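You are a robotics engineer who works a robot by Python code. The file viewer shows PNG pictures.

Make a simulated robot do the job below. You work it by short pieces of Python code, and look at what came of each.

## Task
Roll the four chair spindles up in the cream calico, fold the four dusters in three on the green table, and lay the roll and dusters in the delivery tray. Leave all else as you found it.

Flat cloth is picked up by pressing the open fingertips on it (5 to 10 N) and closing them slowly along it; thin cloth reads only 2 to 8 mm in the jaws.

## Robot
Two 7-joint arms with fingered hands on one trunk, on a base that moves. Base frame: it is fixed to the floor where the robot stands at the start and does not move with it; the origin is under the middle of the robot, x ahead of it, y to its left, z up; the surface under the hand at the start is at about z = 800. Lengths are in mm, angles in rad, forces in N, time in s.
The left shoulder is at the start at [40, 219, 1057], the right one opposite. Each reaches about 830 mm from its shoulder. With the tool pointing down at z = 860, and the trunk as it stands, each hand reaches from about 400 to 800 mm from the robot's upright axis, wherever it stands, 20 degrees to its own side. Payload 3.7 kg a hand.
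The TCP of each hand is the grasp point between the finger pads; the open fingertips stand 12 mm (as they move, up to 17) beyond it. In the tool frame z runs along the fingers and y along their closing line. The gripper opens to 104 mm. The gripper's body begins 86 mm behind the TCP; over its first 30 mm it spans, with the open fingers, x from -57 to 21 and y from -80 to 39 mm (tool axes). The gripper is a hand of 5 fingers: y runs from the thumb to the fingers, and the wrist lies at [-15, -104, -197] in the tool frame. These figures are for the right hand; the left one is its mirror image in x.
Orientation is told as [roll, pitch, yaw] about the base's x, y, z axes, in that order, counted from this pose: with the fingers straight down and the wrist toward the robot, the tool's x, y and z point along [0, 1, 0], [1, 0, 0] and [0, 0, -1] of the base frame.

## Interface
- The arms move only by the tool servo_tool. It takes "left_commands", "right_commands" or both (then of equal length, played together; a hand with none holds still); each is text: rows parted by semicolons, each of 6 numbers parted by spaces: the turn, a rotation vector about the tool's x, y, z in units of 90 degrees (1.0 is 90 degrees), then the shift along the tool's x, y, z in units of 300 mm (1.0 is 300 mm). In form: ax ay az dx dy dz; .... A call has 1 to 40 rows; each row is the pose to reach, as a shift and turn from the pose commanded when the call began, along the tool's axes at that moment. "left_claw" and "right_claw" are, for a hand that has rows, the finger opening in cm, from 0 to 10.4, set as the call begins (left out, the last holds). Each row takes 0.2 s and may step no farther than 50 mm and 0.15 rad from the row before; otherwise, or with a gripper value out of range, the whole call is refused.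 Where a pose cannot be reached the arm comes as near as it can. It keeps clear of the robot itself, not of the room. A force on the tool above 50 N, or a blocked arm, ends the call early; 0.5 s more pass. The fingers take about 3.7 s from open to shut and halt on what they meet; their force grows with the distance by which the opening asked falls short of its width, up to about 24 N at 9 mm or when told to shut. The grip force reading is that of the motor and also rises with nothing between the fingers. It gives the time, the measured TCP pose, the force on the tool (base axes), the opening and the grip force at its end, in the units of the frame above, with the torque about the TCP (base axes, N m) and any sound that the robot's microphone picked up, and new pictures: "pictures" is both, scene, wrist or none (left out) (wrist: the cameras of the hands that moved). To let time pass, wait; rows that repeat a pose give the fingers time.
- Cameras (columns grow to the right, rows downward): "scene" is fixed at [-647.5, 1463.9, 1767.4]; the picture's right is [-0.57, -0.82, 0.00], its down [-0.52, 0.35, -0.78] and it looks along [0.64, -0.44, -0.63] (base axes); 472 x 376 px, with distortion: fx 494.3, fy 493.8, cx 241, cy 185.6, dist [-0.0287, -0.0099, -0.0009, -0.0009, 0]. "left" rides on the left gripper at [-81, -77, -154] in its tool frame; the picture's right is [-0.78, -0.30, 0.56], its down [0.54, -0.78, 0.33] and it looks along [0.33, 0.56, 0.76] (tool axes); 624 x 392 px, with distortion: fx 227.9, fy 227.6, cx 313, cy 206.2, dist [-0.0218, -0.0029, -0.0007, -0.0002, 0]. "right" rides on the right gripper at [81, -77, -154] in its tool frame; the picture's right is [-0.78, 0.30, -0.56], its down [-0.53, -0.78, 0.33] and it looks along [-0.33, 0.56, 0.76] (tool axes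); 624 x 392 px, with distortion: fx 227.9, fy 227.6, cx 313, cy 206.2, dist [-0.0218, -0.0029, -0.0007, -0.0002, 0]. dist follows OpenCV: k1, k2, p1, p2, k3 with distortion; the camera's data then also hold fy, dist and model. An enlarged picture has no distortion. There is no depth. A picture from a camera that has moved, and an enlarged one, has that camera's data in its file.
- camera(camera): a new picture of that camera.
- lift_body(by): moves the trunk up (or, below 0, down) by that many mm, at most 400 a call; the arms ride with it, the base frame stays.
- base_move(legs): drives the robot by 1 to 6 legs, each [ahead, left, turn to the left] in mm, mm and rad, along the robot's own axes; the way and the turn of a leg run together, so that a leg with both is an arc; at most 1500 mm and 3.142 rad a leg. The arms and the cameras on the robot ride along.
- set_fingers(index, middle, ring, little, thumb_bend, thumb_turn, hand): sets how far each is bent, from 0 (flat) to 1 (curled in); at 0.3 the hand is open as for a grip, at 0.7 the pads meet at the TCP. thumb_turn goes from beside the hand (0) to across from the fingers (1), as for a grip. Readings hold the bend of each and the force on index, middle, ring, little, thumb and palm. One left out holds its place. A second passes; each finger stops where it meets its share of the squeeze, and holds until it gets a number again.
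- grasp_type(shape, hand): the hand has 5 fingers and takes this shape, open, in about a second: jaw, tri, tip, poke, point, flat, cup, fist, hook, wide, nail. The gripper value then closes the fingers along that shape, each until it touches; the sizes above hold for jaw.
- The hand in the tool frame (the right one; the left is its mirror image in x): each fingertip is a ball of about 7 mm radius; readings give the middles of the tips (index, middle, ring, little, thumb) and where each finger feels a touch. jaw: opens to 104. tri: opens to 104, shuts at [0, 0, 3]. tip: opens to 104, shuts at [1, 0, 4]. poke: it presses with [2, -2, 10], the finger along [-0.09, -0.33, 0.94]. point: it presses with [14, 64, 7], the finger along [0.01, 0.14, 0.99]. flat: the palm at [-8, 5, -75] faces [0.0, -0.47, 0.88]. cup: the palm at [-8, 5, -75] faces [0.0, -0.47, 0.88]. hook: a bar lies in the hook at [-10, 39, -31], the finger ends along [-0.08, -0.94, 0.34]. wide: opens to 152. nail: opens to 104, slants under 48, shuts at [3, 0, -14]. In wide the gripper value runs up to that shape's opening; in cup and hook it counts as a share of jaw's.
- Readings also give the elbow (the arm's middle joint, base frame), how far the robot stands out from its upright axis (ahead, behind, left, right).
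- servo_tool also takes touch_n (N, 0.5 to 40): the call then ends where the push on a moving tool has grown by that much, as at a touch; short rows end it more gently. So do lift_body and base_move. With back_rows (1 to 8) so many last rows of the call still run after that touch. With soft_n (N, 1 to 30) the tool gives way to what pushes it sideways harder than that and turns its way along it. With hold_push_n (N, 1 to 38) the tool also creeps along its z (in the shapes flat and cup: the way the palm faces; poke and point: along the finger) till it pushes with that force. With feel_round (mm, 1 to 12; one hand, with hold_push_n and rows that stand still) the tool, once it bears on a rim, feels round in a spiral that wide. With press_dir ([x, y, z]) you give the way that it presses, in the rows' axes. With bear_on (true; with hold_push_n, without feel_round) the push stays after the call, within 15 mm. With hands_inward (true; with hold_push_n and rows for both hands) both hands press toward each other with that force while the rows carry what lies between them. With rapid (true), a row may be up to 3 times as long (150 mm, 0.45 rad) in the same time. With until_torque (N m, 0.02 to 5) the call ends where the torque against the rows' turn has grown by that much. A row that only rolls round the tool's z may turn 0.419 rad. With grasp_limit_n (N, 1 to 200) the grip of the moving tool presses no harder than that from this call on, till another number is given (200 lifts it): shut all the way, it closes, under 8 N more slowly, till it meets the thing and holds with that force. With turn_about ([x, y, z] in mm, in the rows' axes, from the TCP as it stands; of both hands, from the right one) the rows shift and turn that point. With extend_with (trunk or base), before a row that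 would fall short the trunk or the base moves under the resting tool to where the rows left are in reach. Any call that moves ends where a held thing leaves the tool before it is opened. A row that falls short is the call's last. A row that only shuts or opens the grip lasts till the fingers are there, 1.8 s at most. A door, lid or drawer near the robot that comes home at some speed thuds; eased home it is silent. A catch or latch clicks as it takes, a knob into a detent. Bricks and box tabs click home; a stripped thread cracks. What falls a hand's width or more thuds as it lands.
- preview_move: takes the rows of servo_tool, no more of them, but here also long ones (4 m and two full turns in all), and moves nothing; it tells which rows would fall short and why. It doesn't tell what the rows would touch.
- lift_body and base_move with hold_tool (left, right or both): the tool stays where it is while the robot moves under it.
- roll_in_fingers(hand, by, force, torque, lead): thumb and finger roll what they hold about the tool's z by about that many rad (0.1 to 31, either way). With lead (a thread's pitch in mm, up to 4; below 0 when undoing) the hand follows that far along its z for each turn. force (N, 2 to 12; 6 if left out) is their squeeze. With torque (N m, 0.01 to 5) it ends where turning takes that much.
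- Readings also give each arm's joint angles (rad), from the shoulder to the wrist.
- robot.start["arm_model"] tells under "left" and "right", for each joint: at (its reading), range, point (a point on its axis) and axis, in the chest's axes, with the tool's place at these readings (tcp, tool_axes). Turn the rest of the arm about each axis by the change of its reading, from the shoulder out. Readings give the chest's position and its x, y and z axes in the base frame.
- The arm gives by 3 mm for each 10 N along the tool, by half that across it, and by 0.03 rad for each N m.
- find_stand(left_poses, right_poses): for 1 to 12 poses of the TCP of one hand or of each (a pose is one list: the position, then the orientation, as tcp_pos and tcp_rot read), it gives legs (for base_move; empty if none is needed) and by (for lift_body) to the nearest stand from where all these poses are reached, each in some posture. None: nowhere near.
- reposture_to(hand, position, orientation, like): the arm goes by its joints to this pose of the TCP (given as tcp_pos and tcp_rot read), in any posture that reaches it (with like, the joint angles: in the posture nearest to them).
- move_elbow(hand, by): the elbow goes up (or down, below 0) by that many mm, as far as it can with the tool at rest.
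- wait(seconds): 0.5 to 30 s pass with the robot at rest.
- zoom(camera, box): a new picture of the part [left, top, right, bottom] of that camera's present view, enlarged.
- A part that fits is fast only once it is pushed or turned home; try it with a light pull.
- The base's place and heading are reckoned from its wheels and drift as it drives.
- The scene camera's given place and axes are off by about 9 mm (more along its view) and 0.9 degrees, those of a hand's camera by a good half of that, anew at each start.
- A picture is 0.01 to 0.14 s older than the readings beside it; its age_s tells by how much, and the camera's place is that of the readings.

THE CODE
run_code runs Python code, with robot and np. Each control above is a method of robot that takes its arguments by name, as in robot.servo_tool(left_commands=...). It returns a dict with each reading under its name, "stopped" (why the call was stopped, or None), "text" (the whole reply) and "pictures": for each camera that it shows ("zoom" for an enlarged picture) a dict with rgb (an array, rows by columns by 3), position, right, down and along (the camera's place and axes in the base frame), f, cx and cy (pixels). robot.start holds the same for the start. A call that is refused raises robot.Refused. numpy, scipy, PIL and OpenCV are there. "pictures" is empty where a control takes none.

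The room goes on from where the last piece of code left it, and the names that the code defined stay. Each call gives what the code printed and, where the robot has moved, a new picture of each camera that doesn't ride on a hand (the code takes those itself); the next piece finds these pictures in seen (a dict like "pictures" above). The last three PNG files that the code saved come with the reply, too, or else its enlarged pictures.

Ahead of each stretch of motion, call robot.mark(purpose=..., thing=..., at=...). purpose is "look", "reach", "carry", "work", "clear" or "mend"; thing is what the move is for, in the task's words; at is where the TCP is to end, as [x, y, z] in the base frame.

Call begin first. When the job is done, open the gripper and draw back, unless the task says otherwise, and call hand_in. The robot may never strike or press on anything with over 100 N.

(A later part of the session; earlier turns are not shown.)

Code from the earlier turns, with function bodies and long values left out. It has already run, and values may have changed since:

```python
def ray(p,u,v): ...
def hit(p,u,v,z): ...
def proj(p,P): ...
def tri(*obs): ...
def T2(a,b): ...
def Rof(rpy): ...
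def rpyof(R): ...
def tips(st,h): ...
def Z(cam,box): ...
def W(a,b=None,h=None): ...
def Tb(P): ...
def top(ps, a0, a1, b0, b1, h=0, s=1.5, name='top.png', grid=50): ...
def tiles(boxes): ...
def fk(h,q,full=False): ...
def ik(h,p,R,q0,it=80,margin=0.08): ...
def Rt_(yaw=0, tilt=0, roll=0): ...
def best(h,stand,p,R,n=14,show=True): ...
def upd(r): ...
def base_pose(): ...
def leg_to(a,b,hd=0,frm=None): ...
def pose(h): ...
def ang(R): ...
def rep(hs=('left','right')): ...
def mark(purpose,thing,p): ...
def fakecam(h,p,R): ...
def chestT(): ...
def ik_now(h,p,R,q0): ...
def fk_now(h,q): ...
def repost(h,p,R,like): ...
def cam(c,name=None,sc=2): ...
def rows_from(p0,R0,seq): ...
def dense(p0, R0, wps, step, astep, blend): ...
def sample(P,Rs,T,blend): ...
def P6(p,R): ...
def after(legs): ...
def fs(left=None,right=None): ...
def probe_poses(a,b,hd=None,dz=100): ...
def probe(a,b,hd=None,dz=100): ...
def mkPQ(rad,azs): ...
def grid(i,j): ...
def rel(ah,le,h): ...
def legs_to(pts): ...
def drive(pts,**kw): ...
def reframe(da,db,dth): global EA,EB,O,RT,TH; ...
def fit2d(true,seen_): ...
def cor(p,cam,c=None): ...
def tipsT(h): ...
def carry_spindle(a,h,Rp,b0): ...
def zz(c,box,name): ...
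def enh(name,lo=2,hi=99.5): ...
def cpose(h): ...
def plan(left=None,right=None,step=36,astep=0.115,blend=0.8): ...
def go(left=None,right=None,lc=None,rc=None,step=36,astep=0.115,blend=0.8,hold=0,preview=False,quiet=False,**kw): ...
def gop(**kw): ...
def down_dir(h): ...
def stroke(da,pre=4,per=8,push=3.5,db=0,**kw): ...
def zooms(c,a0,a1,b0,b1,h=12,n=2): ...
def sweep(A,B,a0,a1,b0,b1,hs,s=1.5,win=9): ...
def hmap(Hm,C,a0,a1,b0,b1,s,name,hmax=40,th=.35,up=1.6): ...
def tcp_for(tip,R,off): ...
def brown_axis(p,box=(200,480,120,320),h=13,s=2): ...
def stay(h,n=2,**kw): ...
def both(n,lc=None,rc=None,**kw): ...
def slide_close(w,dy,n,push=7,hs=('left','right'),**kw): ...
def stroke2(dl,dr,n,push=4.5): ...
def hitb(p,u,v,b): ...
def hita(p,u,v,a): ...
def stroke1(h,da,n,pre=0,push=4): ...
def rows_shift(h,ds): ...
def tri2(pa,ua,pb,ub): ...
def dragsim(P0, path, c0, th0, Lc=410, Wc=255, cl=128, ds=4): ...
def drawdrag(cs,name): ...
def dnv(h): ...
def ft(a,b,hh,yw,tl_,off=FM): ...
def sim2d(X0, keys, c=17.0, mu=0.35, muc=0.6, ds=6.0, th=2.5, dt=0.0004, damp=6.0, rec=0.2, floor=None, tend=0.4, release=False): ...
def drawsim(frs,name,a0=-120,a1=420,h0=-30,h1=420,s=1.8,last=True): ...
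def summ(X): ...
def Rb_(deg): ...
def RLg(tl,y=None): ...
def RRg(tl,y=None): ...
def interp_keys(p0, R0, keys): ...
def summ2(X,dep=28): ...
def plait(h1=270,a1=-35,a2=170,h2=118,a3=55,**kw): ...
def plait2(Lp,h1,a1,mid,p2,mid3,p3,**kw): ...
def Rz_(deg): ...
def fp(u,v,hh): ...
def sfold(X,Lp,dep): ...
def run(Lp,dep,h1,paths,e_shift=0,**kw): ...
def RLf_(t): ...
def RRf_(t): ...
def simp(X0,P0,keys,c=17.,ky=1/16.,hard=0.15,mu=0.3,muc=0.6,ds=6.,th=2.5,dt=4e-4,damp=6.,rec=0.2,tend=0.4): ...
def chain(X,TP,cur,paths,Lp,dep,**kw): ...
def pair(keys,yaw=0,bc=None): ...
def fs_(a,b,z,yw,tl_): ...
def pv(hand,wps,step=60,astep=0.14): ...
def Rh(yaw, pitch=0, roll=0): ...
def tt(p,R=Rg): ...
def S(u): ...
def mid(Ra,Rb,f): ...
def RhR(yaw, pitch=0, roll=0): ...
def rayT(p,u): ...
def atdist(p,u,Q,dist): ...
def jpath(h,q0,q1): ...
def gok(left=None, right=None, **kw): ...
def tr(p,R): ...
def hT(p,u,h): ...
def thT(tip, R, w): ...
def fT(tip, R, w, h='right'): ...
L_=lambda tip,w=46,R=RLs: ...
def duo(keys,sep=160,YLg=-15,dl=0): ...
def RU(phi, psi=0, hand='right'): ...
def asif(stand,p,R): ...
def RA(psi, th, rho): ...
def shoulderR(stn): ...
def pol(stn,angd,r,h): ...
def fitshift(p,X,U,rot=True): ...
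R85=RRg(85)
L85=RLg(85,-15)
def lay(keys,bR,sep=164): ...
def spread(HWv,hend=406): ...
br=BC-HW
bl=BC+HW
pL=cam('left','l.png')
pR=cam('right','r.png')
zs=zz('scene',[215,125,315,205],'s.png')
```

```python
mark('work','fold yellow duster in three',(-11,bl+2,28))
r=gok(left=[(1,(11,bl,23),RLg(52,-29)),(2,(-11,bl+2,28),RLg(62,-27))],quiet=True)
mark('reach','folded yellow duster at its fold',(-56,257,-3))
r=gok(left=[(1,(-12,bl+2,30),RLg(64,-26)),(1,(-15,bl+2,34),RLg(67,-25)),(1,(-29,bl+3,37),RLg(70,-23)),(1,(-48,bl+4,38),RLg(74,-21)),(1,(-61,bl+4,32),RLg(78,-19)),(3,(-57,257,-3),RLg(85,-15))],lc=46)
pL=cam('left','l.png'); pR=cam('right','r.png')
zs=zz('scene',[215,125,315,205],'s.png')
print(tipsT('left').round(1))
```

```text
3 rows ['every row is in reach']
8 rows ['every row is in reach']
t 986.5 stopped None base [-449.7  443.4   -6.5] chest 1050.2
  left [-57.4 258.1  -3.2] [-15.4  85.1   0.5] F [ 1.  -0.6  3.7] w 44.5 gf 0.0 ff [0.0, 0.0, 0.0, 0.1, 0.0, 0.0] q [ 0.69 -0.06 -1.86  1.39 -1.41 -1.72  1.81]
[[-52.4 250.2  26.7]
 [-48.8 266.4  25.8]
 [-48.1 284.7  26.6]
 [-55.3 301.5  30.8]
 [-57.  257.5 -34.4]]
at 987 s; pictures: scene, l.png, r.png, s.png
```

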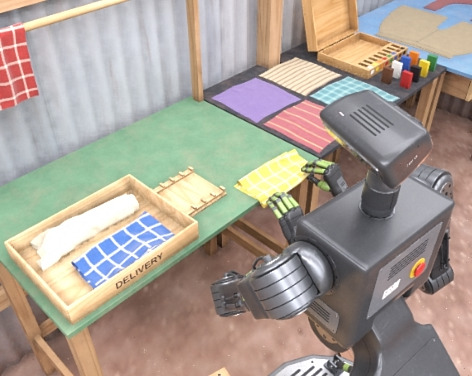

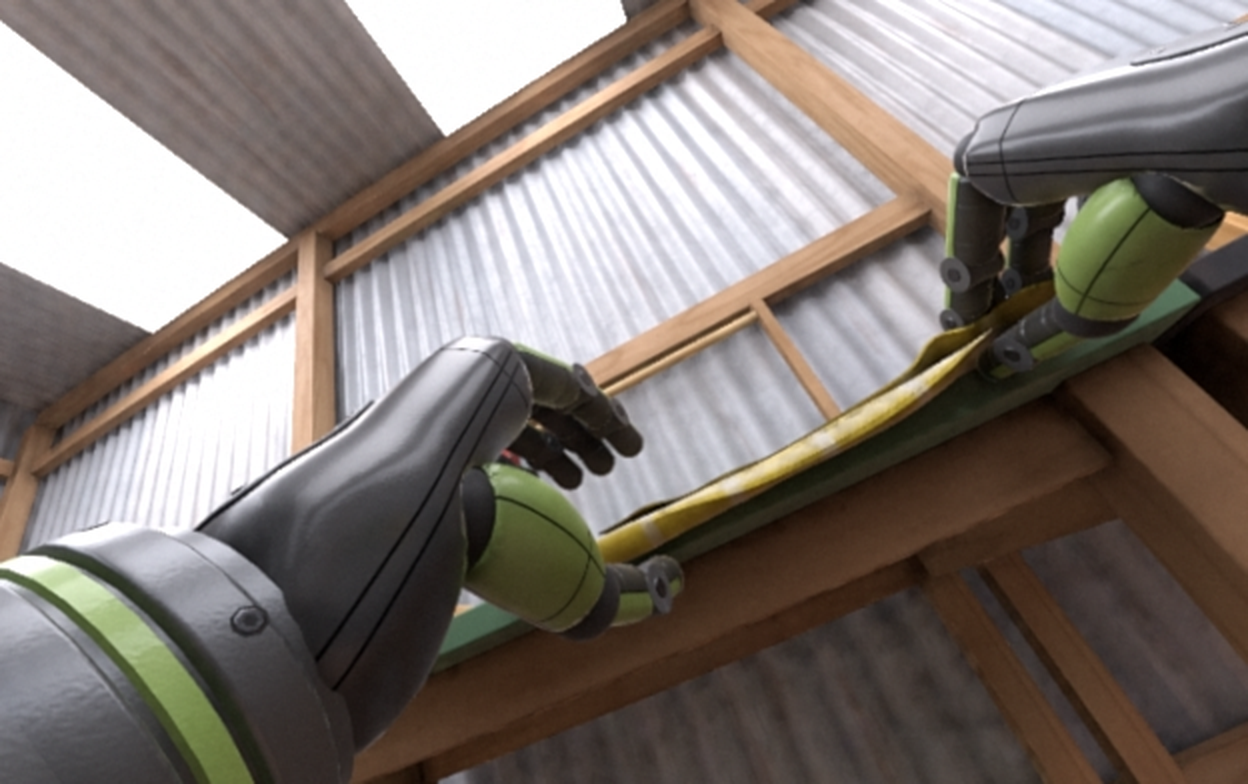

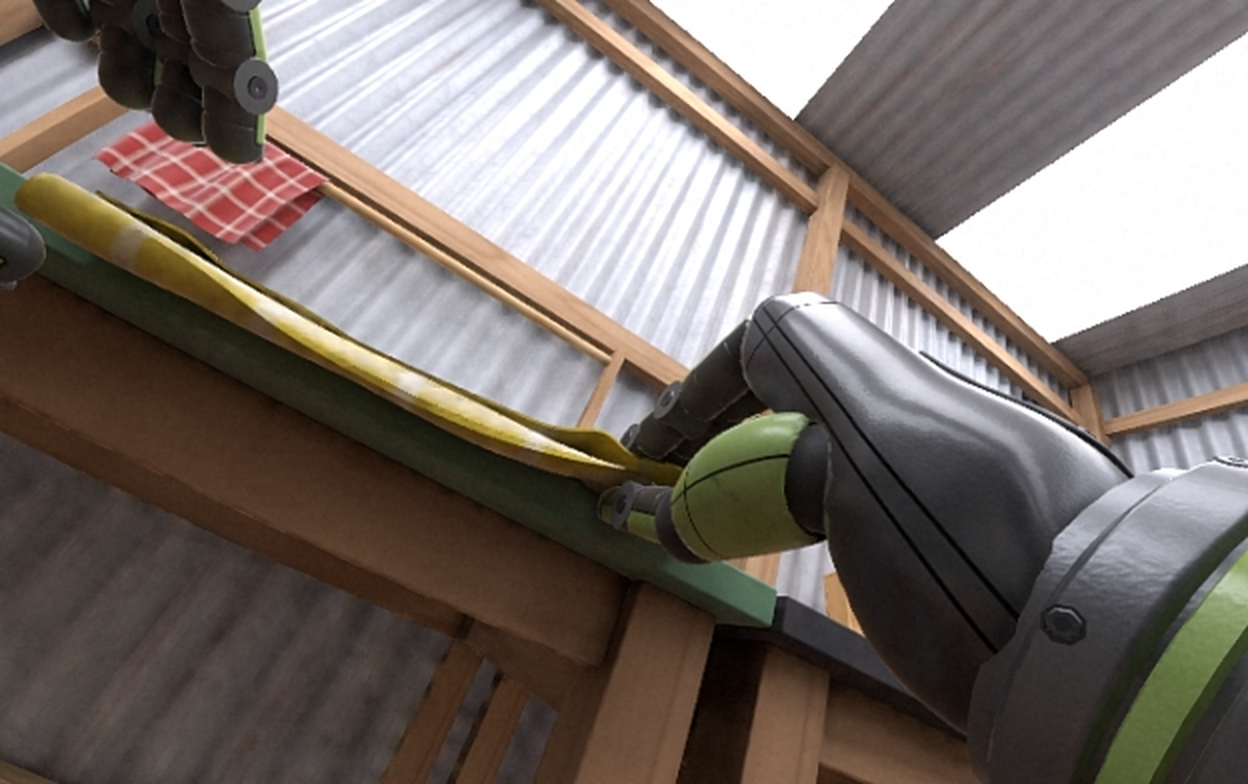

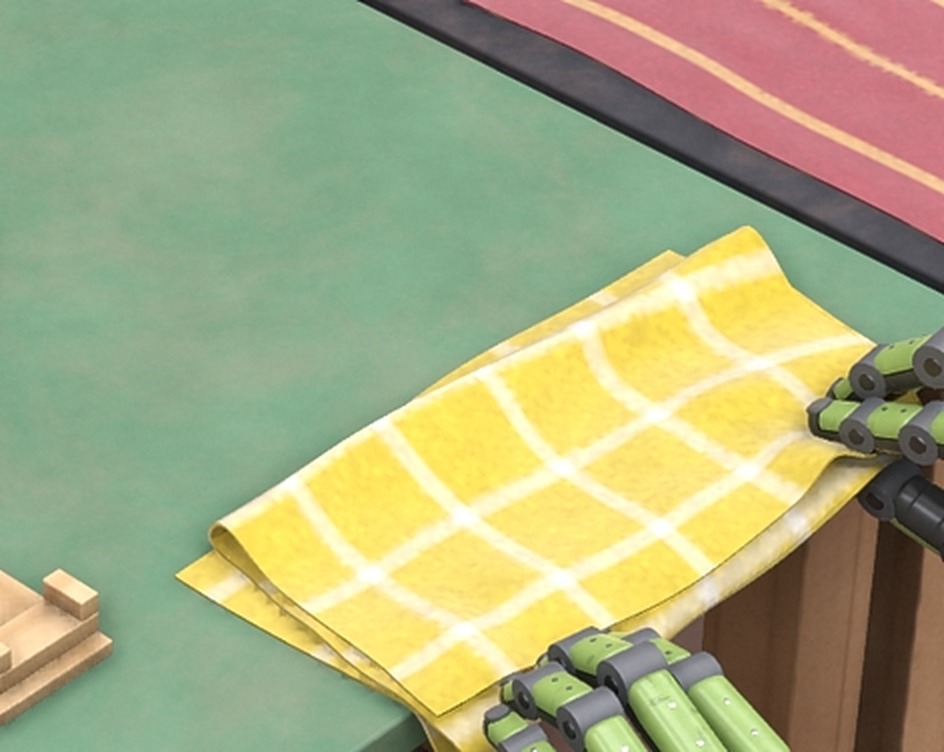

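```python
print([hT(zs,u,h).tolist() for u,h in (((438,714),6),((438,714),12),((505,678),6),((505,678),12),((460,630),10))])
zl=zz('left',[280,210,440,310],'l.png'); zr=zz('right',[0,60,200,185],'r.png')
```

```text
[[-12.0, 298.0, 6.0], [-17.0, 303.0, 12.0], [-16.0, 270.0, 6.0], [-21.0, 276.0, 12.0], [7.0, 266.0, 10.0]]
at 987 s; pictures: l.png, r.png
```

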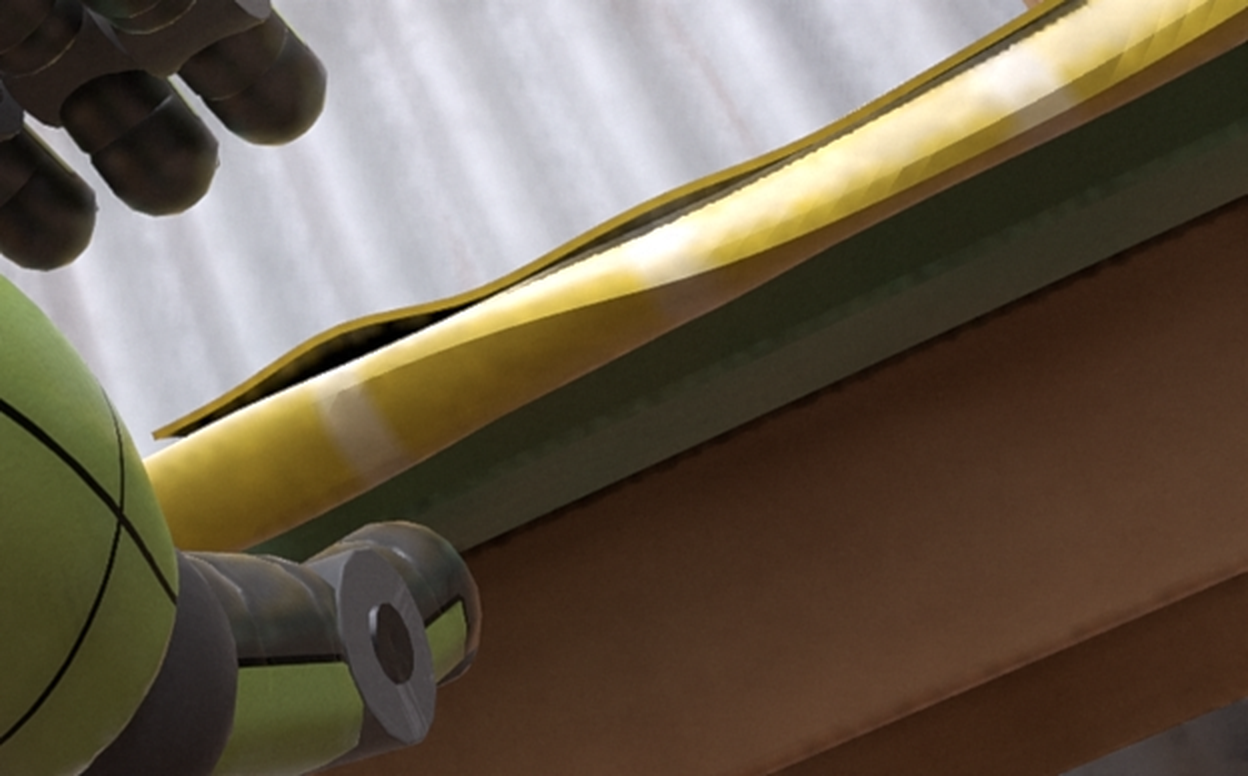

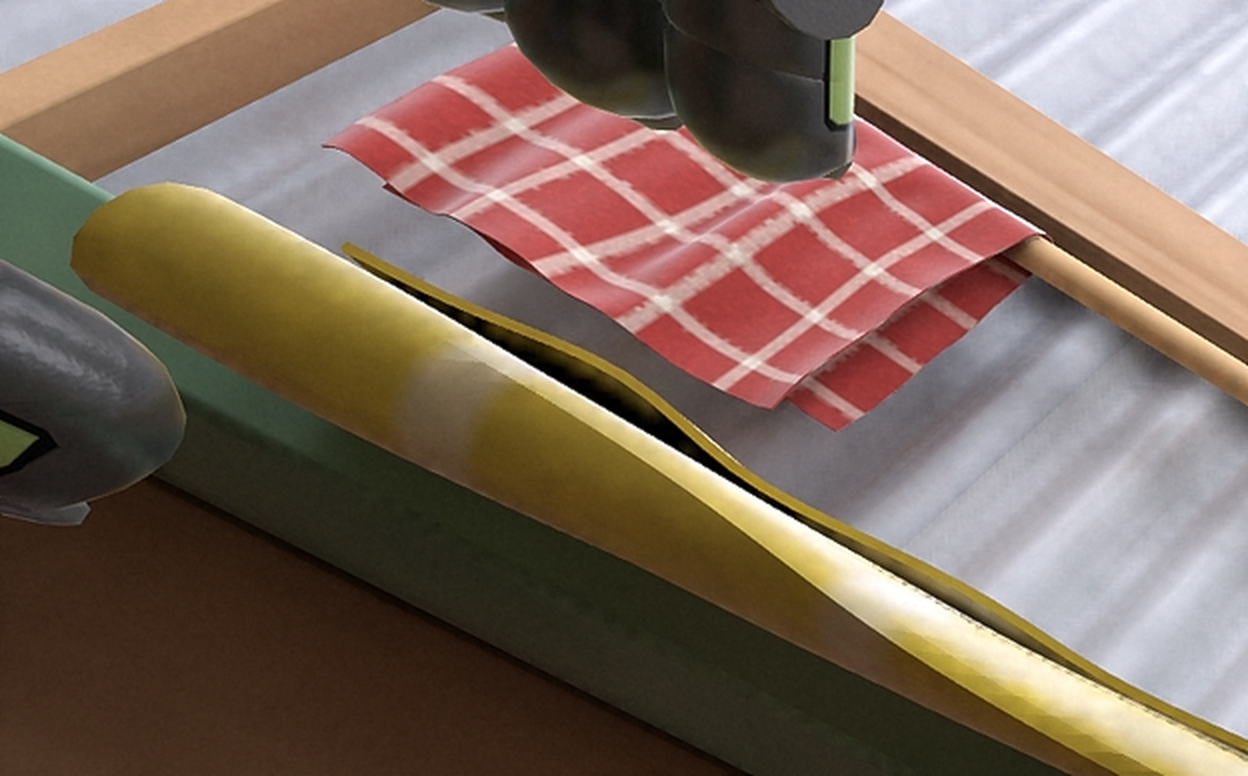

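```python
for nm,ul,ur in (('hem corner',(155,435),(346,247)),('hem bump',(335,327),(610,365)),('hem dip',(480,292),(745,478)),('fold s5',(350,400),(445,390)),('fold s4',(660,280),(840,600))):
    print(nm,tri2(zl,ul,zr,ur))
```

```text
hem corner (array([-32., 282.,   1.]), 0.4)
hem bump (array([-37., 255.,   1.]), 0.6)
hem dip (array([-38., 238.,  -3.]), 0.6)
fold s5 (array([-45., 256., -11.]), 1.9)
fold s4 (array([-46., 219., -13.]), 1.1)
at 987 s; pictures: none, as the robot has not moved
```

```python
L72=RLg(72,-15)
f=lambda a,h_,R=L72: fT((a,250,h_),R,45,'left')
mark('reach','folded yellow duster at its fold',f(-10,9))
r=gok(left=[(3,f(-8,24),L72),(1,f(3,19),L72),(2,f(3,8.5),L72)])
print(tipsT('left').round(1))
```

```text
6 rows ['every row is in reach']
t 988.2 stopped None base [-449.7  443.4   -6.5] chest 1050.4
  left [ -8.6 258.  -17.9] [ -4.8  72.4 -10.3] F [0.5 0.2 6.8] w 45.6 gf 0.2 ff [0.0, 0.1, 0.0, 0.0, 0.0, 0.0] q [ 0.67 -0.01 -1.68  1.44 -1.25 -1.52  1.82]
[[  2.9 250.   10.1]
 [  7.7 266.8  10.2]
 [  8.8 284.9  10.5]
 [  1.  301.3  14.9]
 [-15.2 257.4 -48.4]]
at 988 s; pictures: scene
```

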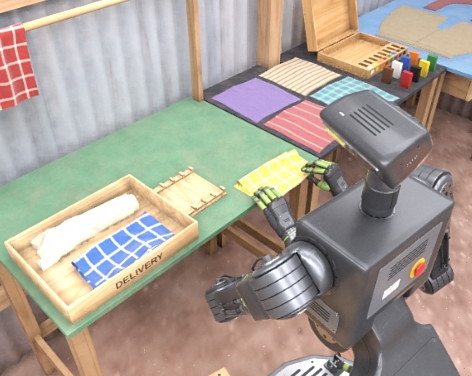

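```python
mark('work','slide folded yellow duster to the edge',(-19,257,-5))
r=gok(left=[(3,f(-9,8.5),L72),(1,f(-10,17),L72),(2,(-19,257,-5),L85)])
print(tipsT('left').round(1))
pL=cam('left','l.png'); pR=cam('right','r.png')
zs=zz('scene',[215,135,315,215],'s.png')
```

```text
6 rows ['every row is in reach']
t 989.9 stopped None base [-449.7  443.4   -6.5] chest 1050.4
  left [-19.4 257.5  -5.6] [-17.7  85.1   2.6] F [ 0.9 -0.7  3.7] w 44.8 gf 0.0 ff [0.1, 0.0, 0.0, 0.1, 0.1, 0.0] q [ 0.67 -0.04 -1.75  1.32 -1.45 -1.6   1.88]
[[-14.4 249.6  24.3]
 [-10.2 265.9  23.9]
 [ -8.6 283.   24.4]
 [-17.2 300.8  28.6]
 [-19.  257.  -36.8]]
at 990 s; pictures: scene, l.png, r.png, s.png
```

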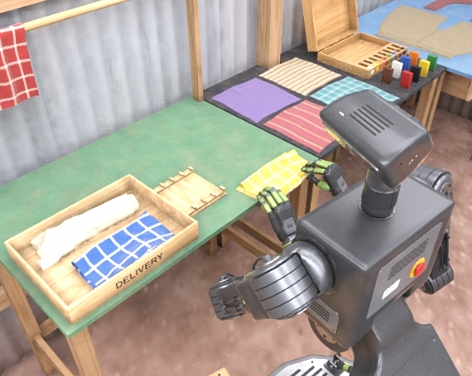

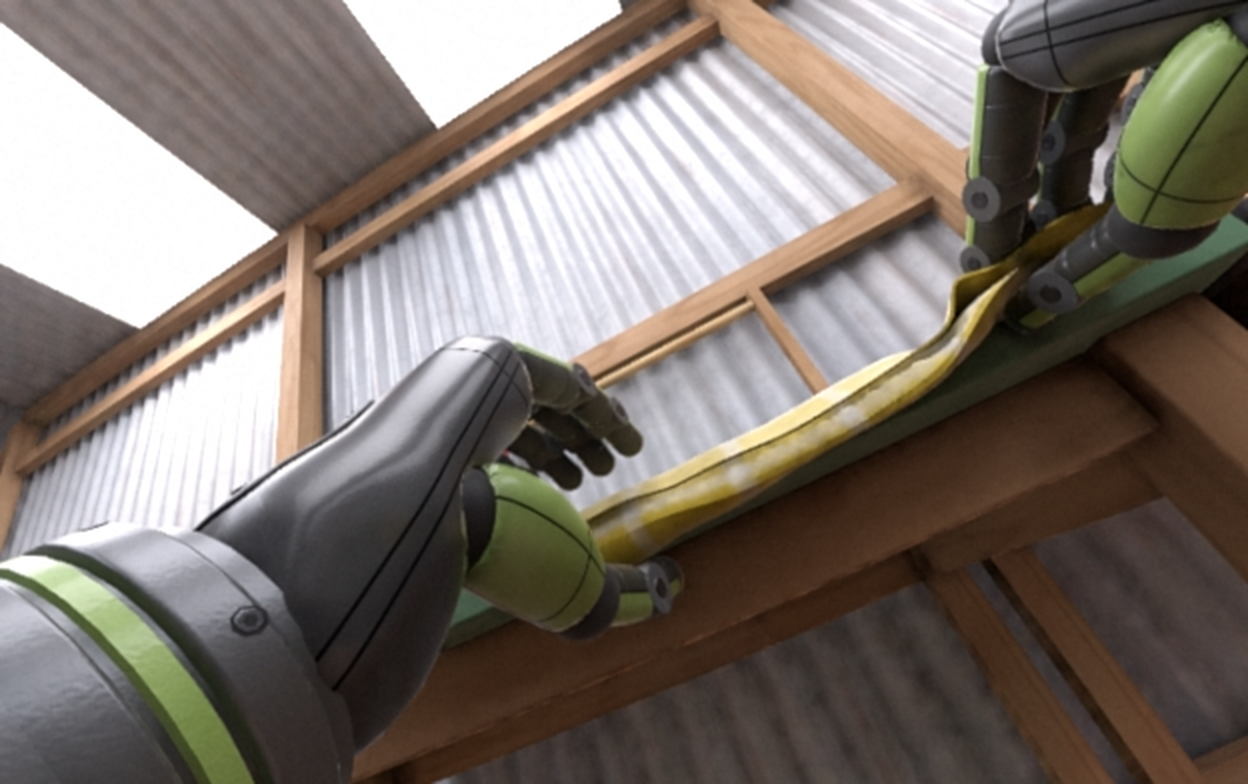

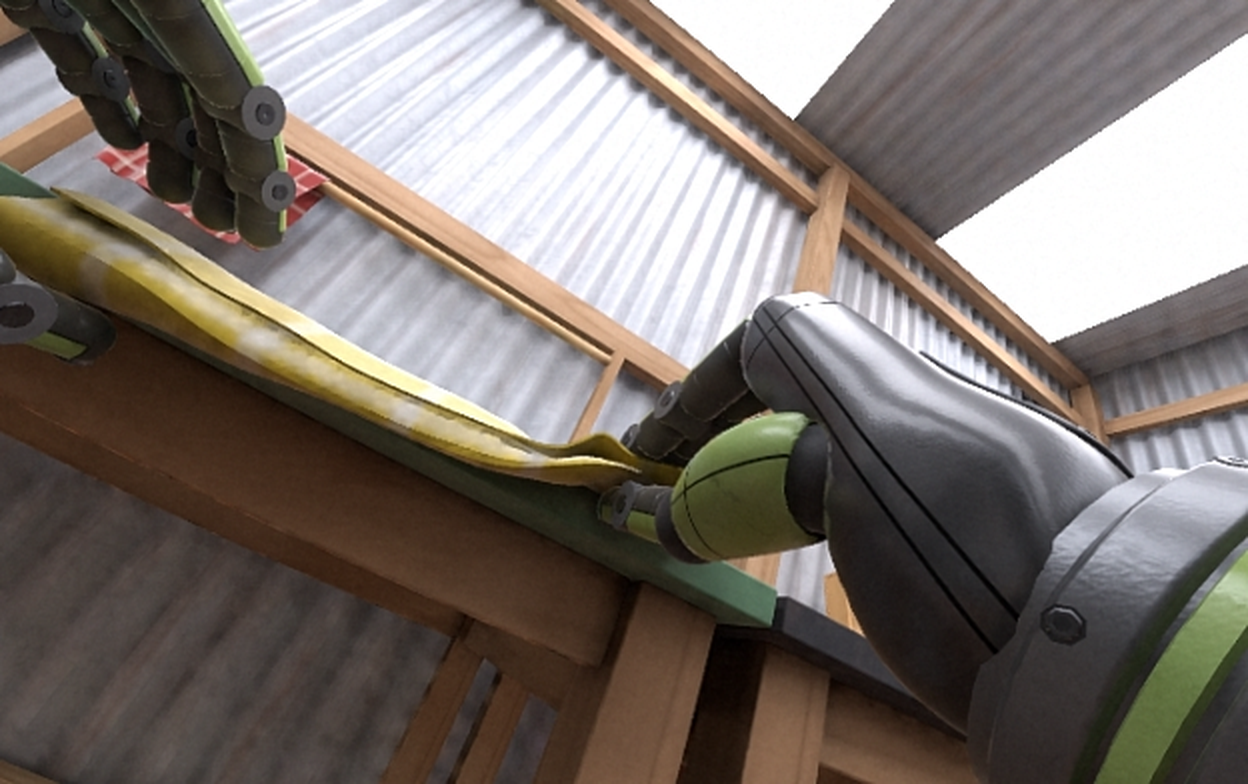

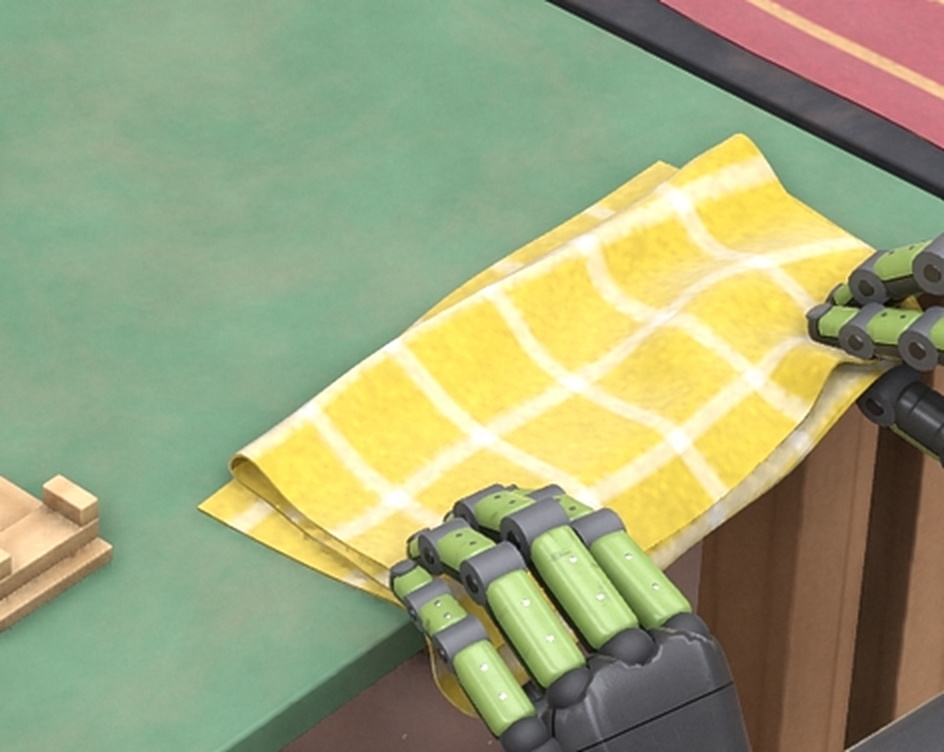

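```python
mark('reach','folded yellow duster at its fold',(-20,257,7))
r=gok(left=[(3,(-19.5,257,0),L85),(4,(-20.5,257,7),L85),(3,(-20.5,257,7),L85)],lc=0,grasp_limit_n=14)
print(tipsT('left').round(1))
pL=cam('left','l.png'); pR=cam('right','r.png')
zs=zz('scene',[215,135,315,215],'s.png')
```

```text
10 rows ['every row is in reach']
t 992.5 stopped None base [-449.7  443.4   -6.5] chest 1050.3
  left [-21.2 257.1   6.9] [-18.3  85.    3.3] F [ 0.7 -0.8  6.3] w 0.0 gf 13.6 ff [0.0, 0.1, 0.1, 0.0, 0.0, 0.0] q [ 0.64 -0.02 -1.68  1.37 -1.5  -1.54  1.84]
[[-17.6 251.4  10.8]
 [-13.1 266.7  10.3]
 [-11.4 284.1   9.8]
 [-20.3 301.1  10.3]
 [-17.7 256.7  -4.5]]
at 993 s; pictures: scene, l.png, r.png, s.png
```

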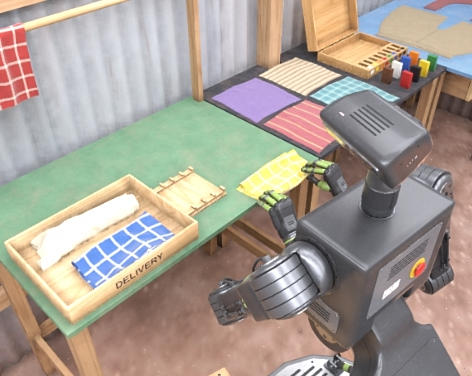

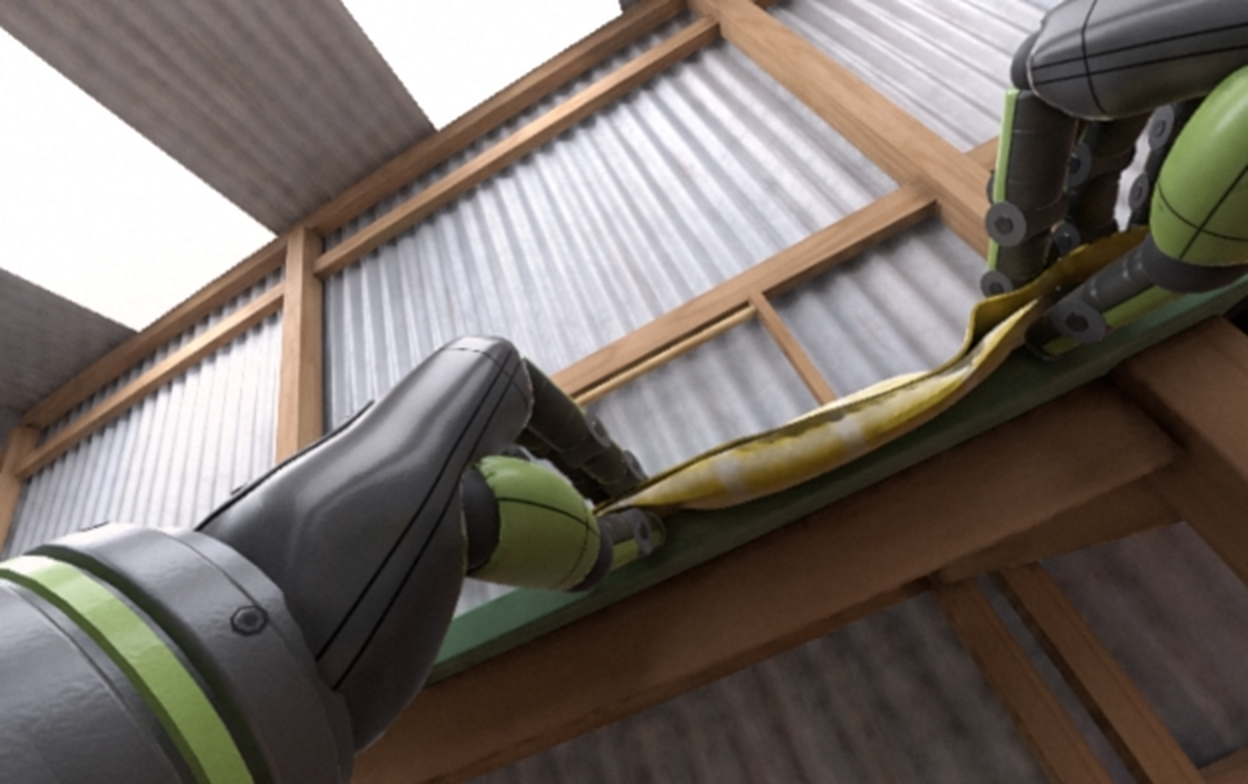

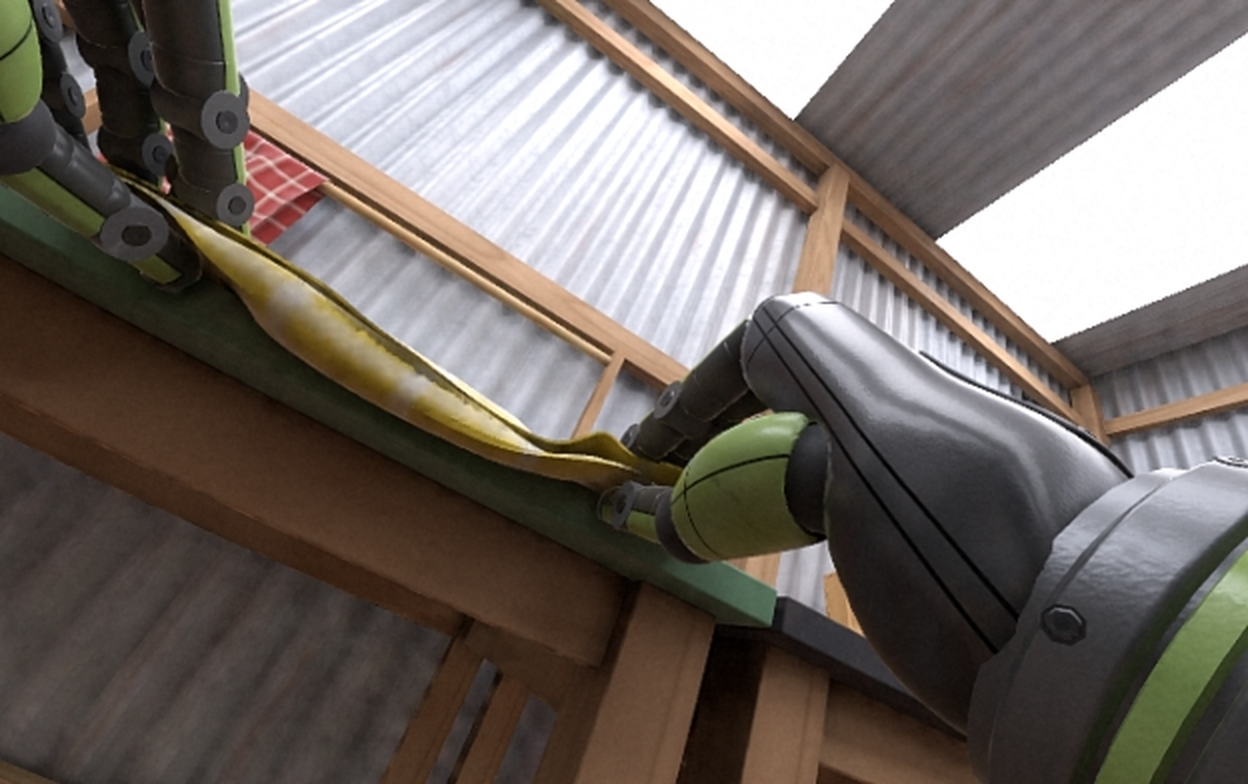

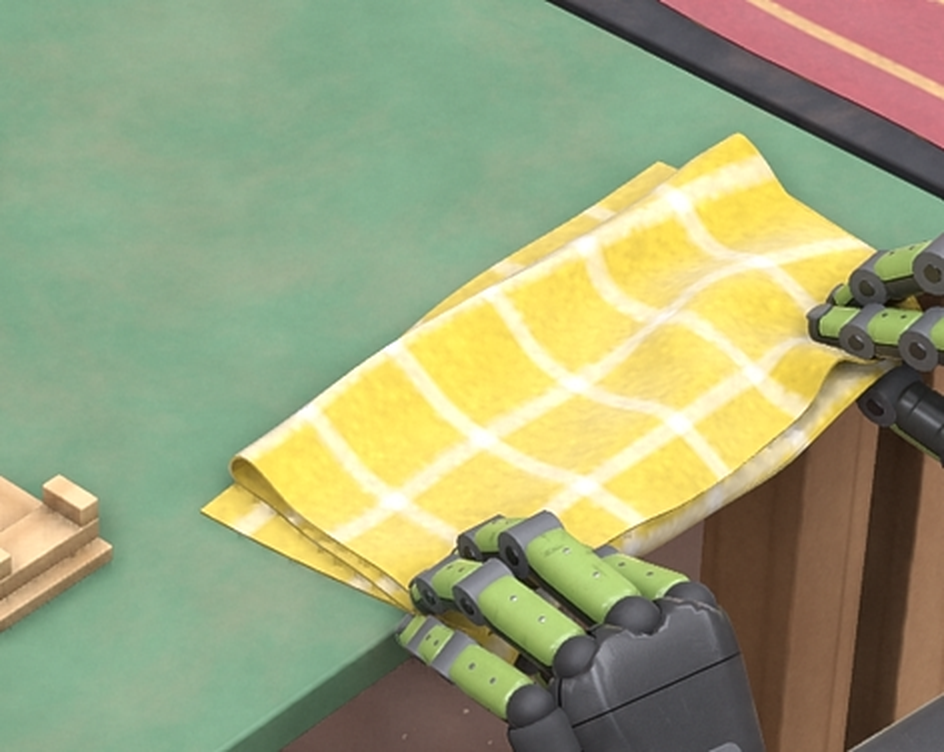

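```python
mark('carry','folded yellow duster to the delivery tray',(180,772,165))
r=gok(**duo([(1,-22,91,22,84),(3,5,91,90,68),(3,55,110,180,45)],sep=166),quiet=True)
p1=cam('left','a.png')
r=gok(**duo([(5,115,330,205,32),(6,165,585,205,22),(2,180,606,165,20)],sep=166))
pL=cam('left','l.png'); pR=cam('right','r.png')
zs=zz('scene',[0,150,220,326],'s.png')
```

```text
7 rows ['every row is in reach']
13 rows ['every row is in reach']
t 999.5 stopped None base [-449.7  443.4   -6.5] chest 1048.7
  left [180.3 772.  164.8] [ -1.3  20.1 -14.5] F [-0.3 -0.1  0.7] w 0.0 gf 14.0 ff [0.0, 0.1, 0.0, 0.1, 0.0, 0.0] q [ 0.78  0.97 -0.2   1.65  1.04 -1.2   0.34]
  right [181.6 608.6 168.5] [ 0.6 19.9  7.6] F [-0.2 -0.6  0.6] w 0.0 gf 14.3 ff [0.0, 0.0, 0.0, 0.0, 0.1, 0.0] q [ 1.63 -0.34 -1.4   0.89  0.66 -1.18  1.24]
at 1000 s; pictures: scene, l.png, r.png, s.png
```

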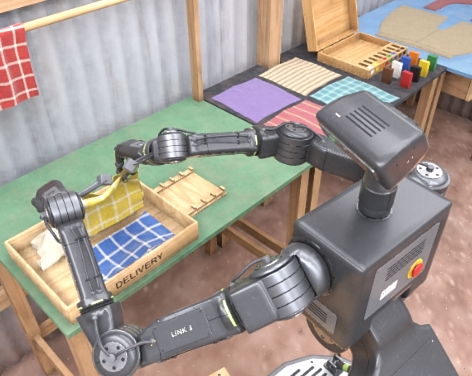

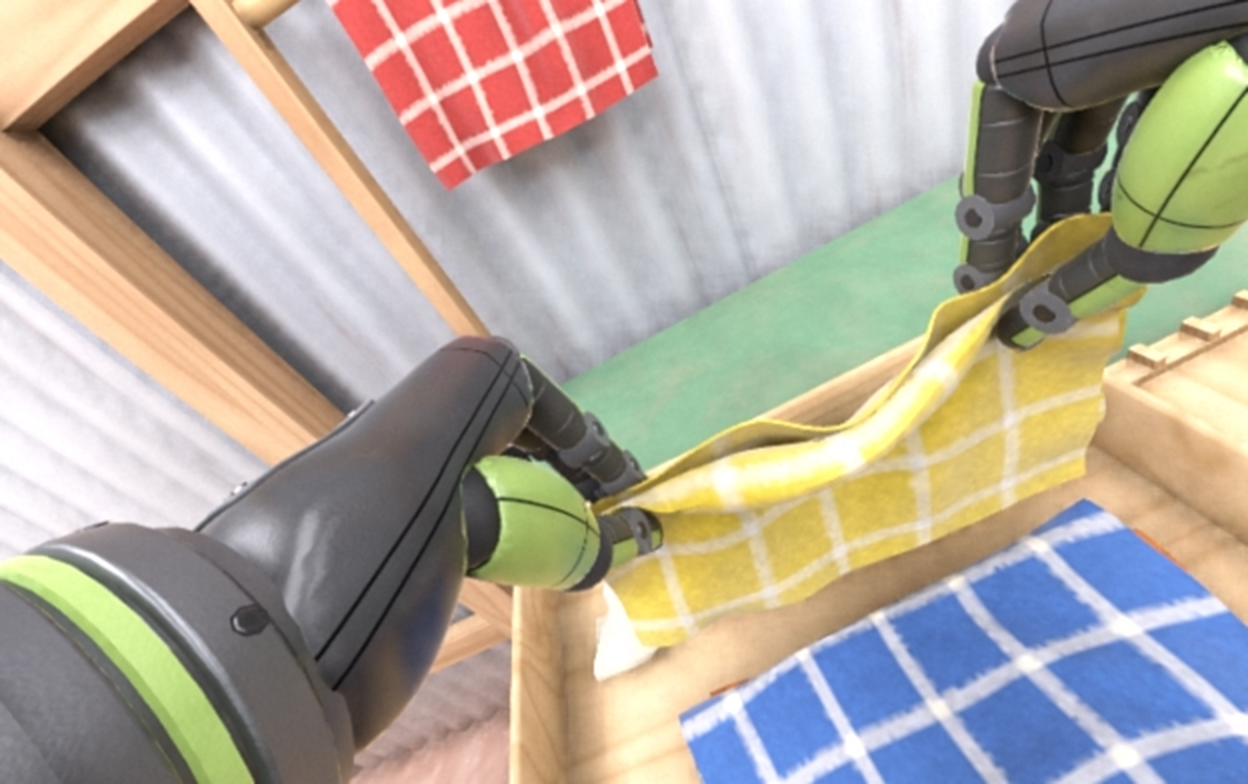

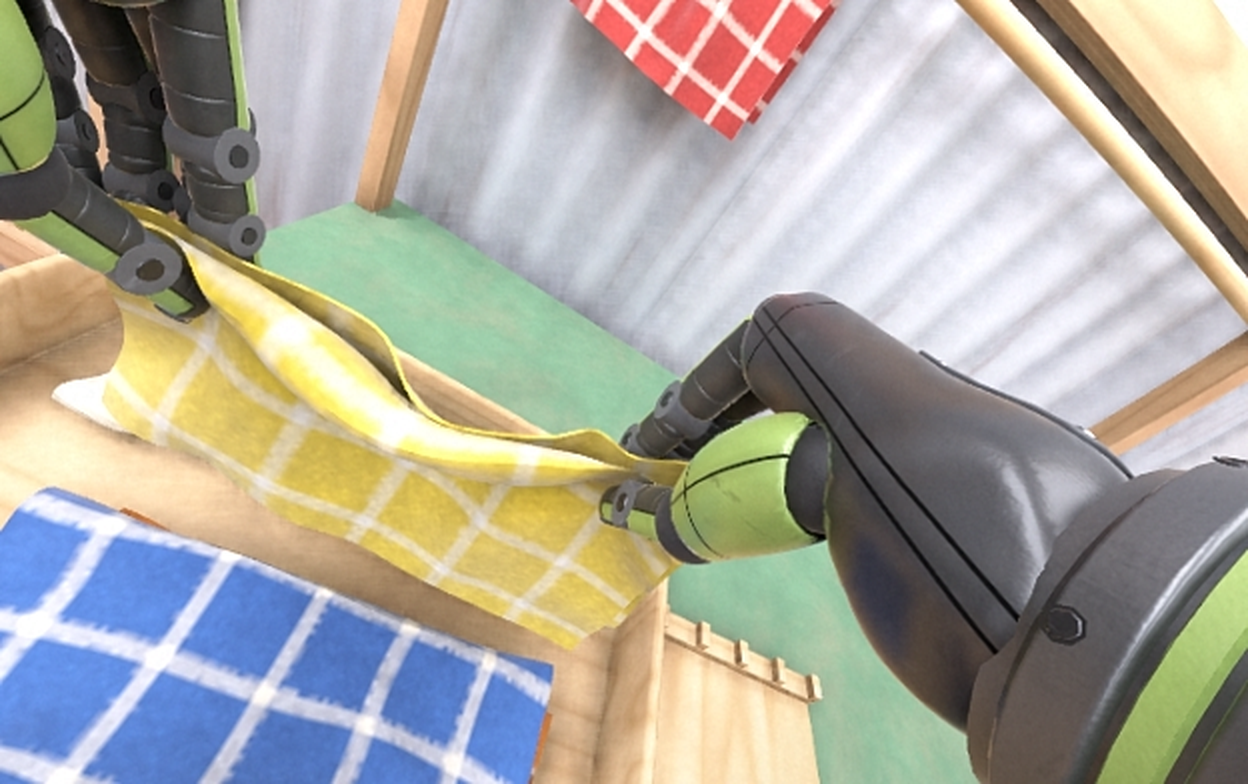

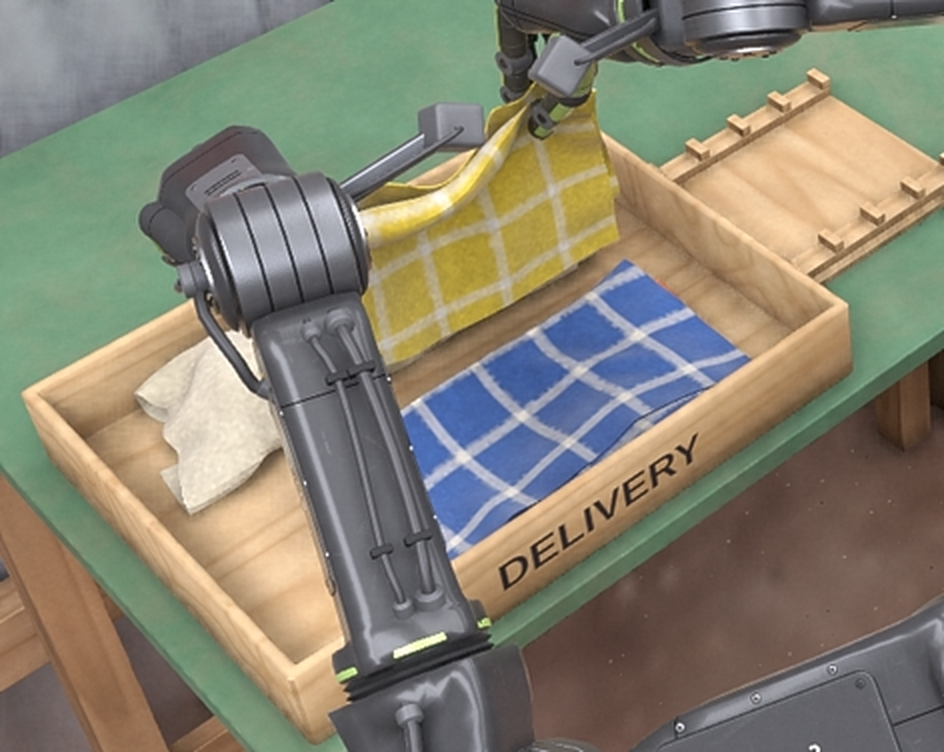

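```python
for nm,ul,ur in (('yelL',(640,645),(105,402)),('yelR',(1085,473),(570,650)),('yel s3',(845,572),(350,540)),('yel s2',(925,545),(430,583)),('blL',(680,715),(52,487)),('blR',(1087,499),(552,665)),('bl s3c3',(882,620),(322,597)),('bl s3c2',(937,705),(265,697)),('bl s4c2',(853,750),(160,657)),('bl s2c2',(1028,662),(367,725))):
    print(nm,tri2(pL,ul,pR,ur))
redL_tray=pL; redR_tray=pR
```

```text
yelL (array([178., 814.,  68.]), 2.4)
yelR (array([175., 568.,  41.]), 2.0)
yel s3 (array([177., 700.,  50.]), 2.1)
yel s2 (array([179., 654.,  39.]), 0.9)
blL (array([147., 809.,  45.]), 2.8)
blR (array([169., 572.,  30.]), 1.4)
bl s3c3 (array([153., 696.,  38.]), 2.6)
bl s3c2 (array([116., 694.,  16.]), 5.7)
bl s4c2 (array([115., 739.,  14.]), 2.4)
bl s2c2 (array([118., 649.,  19.]), 3.6)
at 1000 s; pictures: none, as the robot has not moved
```

```python
mark('carry','folded yellow duster into the delivery tray',(61,772,52))
Lk=[(2,(172,772,142),RLg(20,-15)),(1,(164,772,128),RLg(20,-15)),(2,(131,772,109),RLg(17,-15)),(3,(94,772,78),RLg(10,-15)),(3,(62,772,52),RLg(3,-15))]
Rk=[(2,(177,605,153),RRg(20)),(1,(171,605,140),RRg(20)),(2,(135,605,118),RRg(17)),(3,(95,605,84),RRg(10)),(3,(60,605,54),RRg(3))]
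r=gok(left=Lk,right=Rk)
pL=cam('left','l.png'); pR=cam('right','r.png')
zs=zz('scene',[30,180,190,308],'s.png')
```

```text
11 rows ['every row is in reach']
t 1002.5 stopped None base [-449.7  443.4   -6.5] chest 1049.9
  left [ 61.6 771.9  51.8] [ -1.4   3.1 -14.7] F [-0.8 -0.3  0.2] w 0.0 gf 14.2 ff [0.0, 0.0, 0.1, 0.1, 0.0, 0.0] q [ 0.2   1.15  0.05  1.94  1.17 -1.22  0.51]
  right [ 61.2 607.1  53.5] [0.6 3.2 7.6] F [ 0.2 -0.  -0.1] w 0.0 gf 13.9 ff [0.0, 0.0, 0.0, 0.0, 0.0, 0.0] q [ 1.47 -0.23 -1.49  1.3   0.78 -1.41  1.47]
at 1003 s; pictures: scene, l.png, r.png, s.png
```

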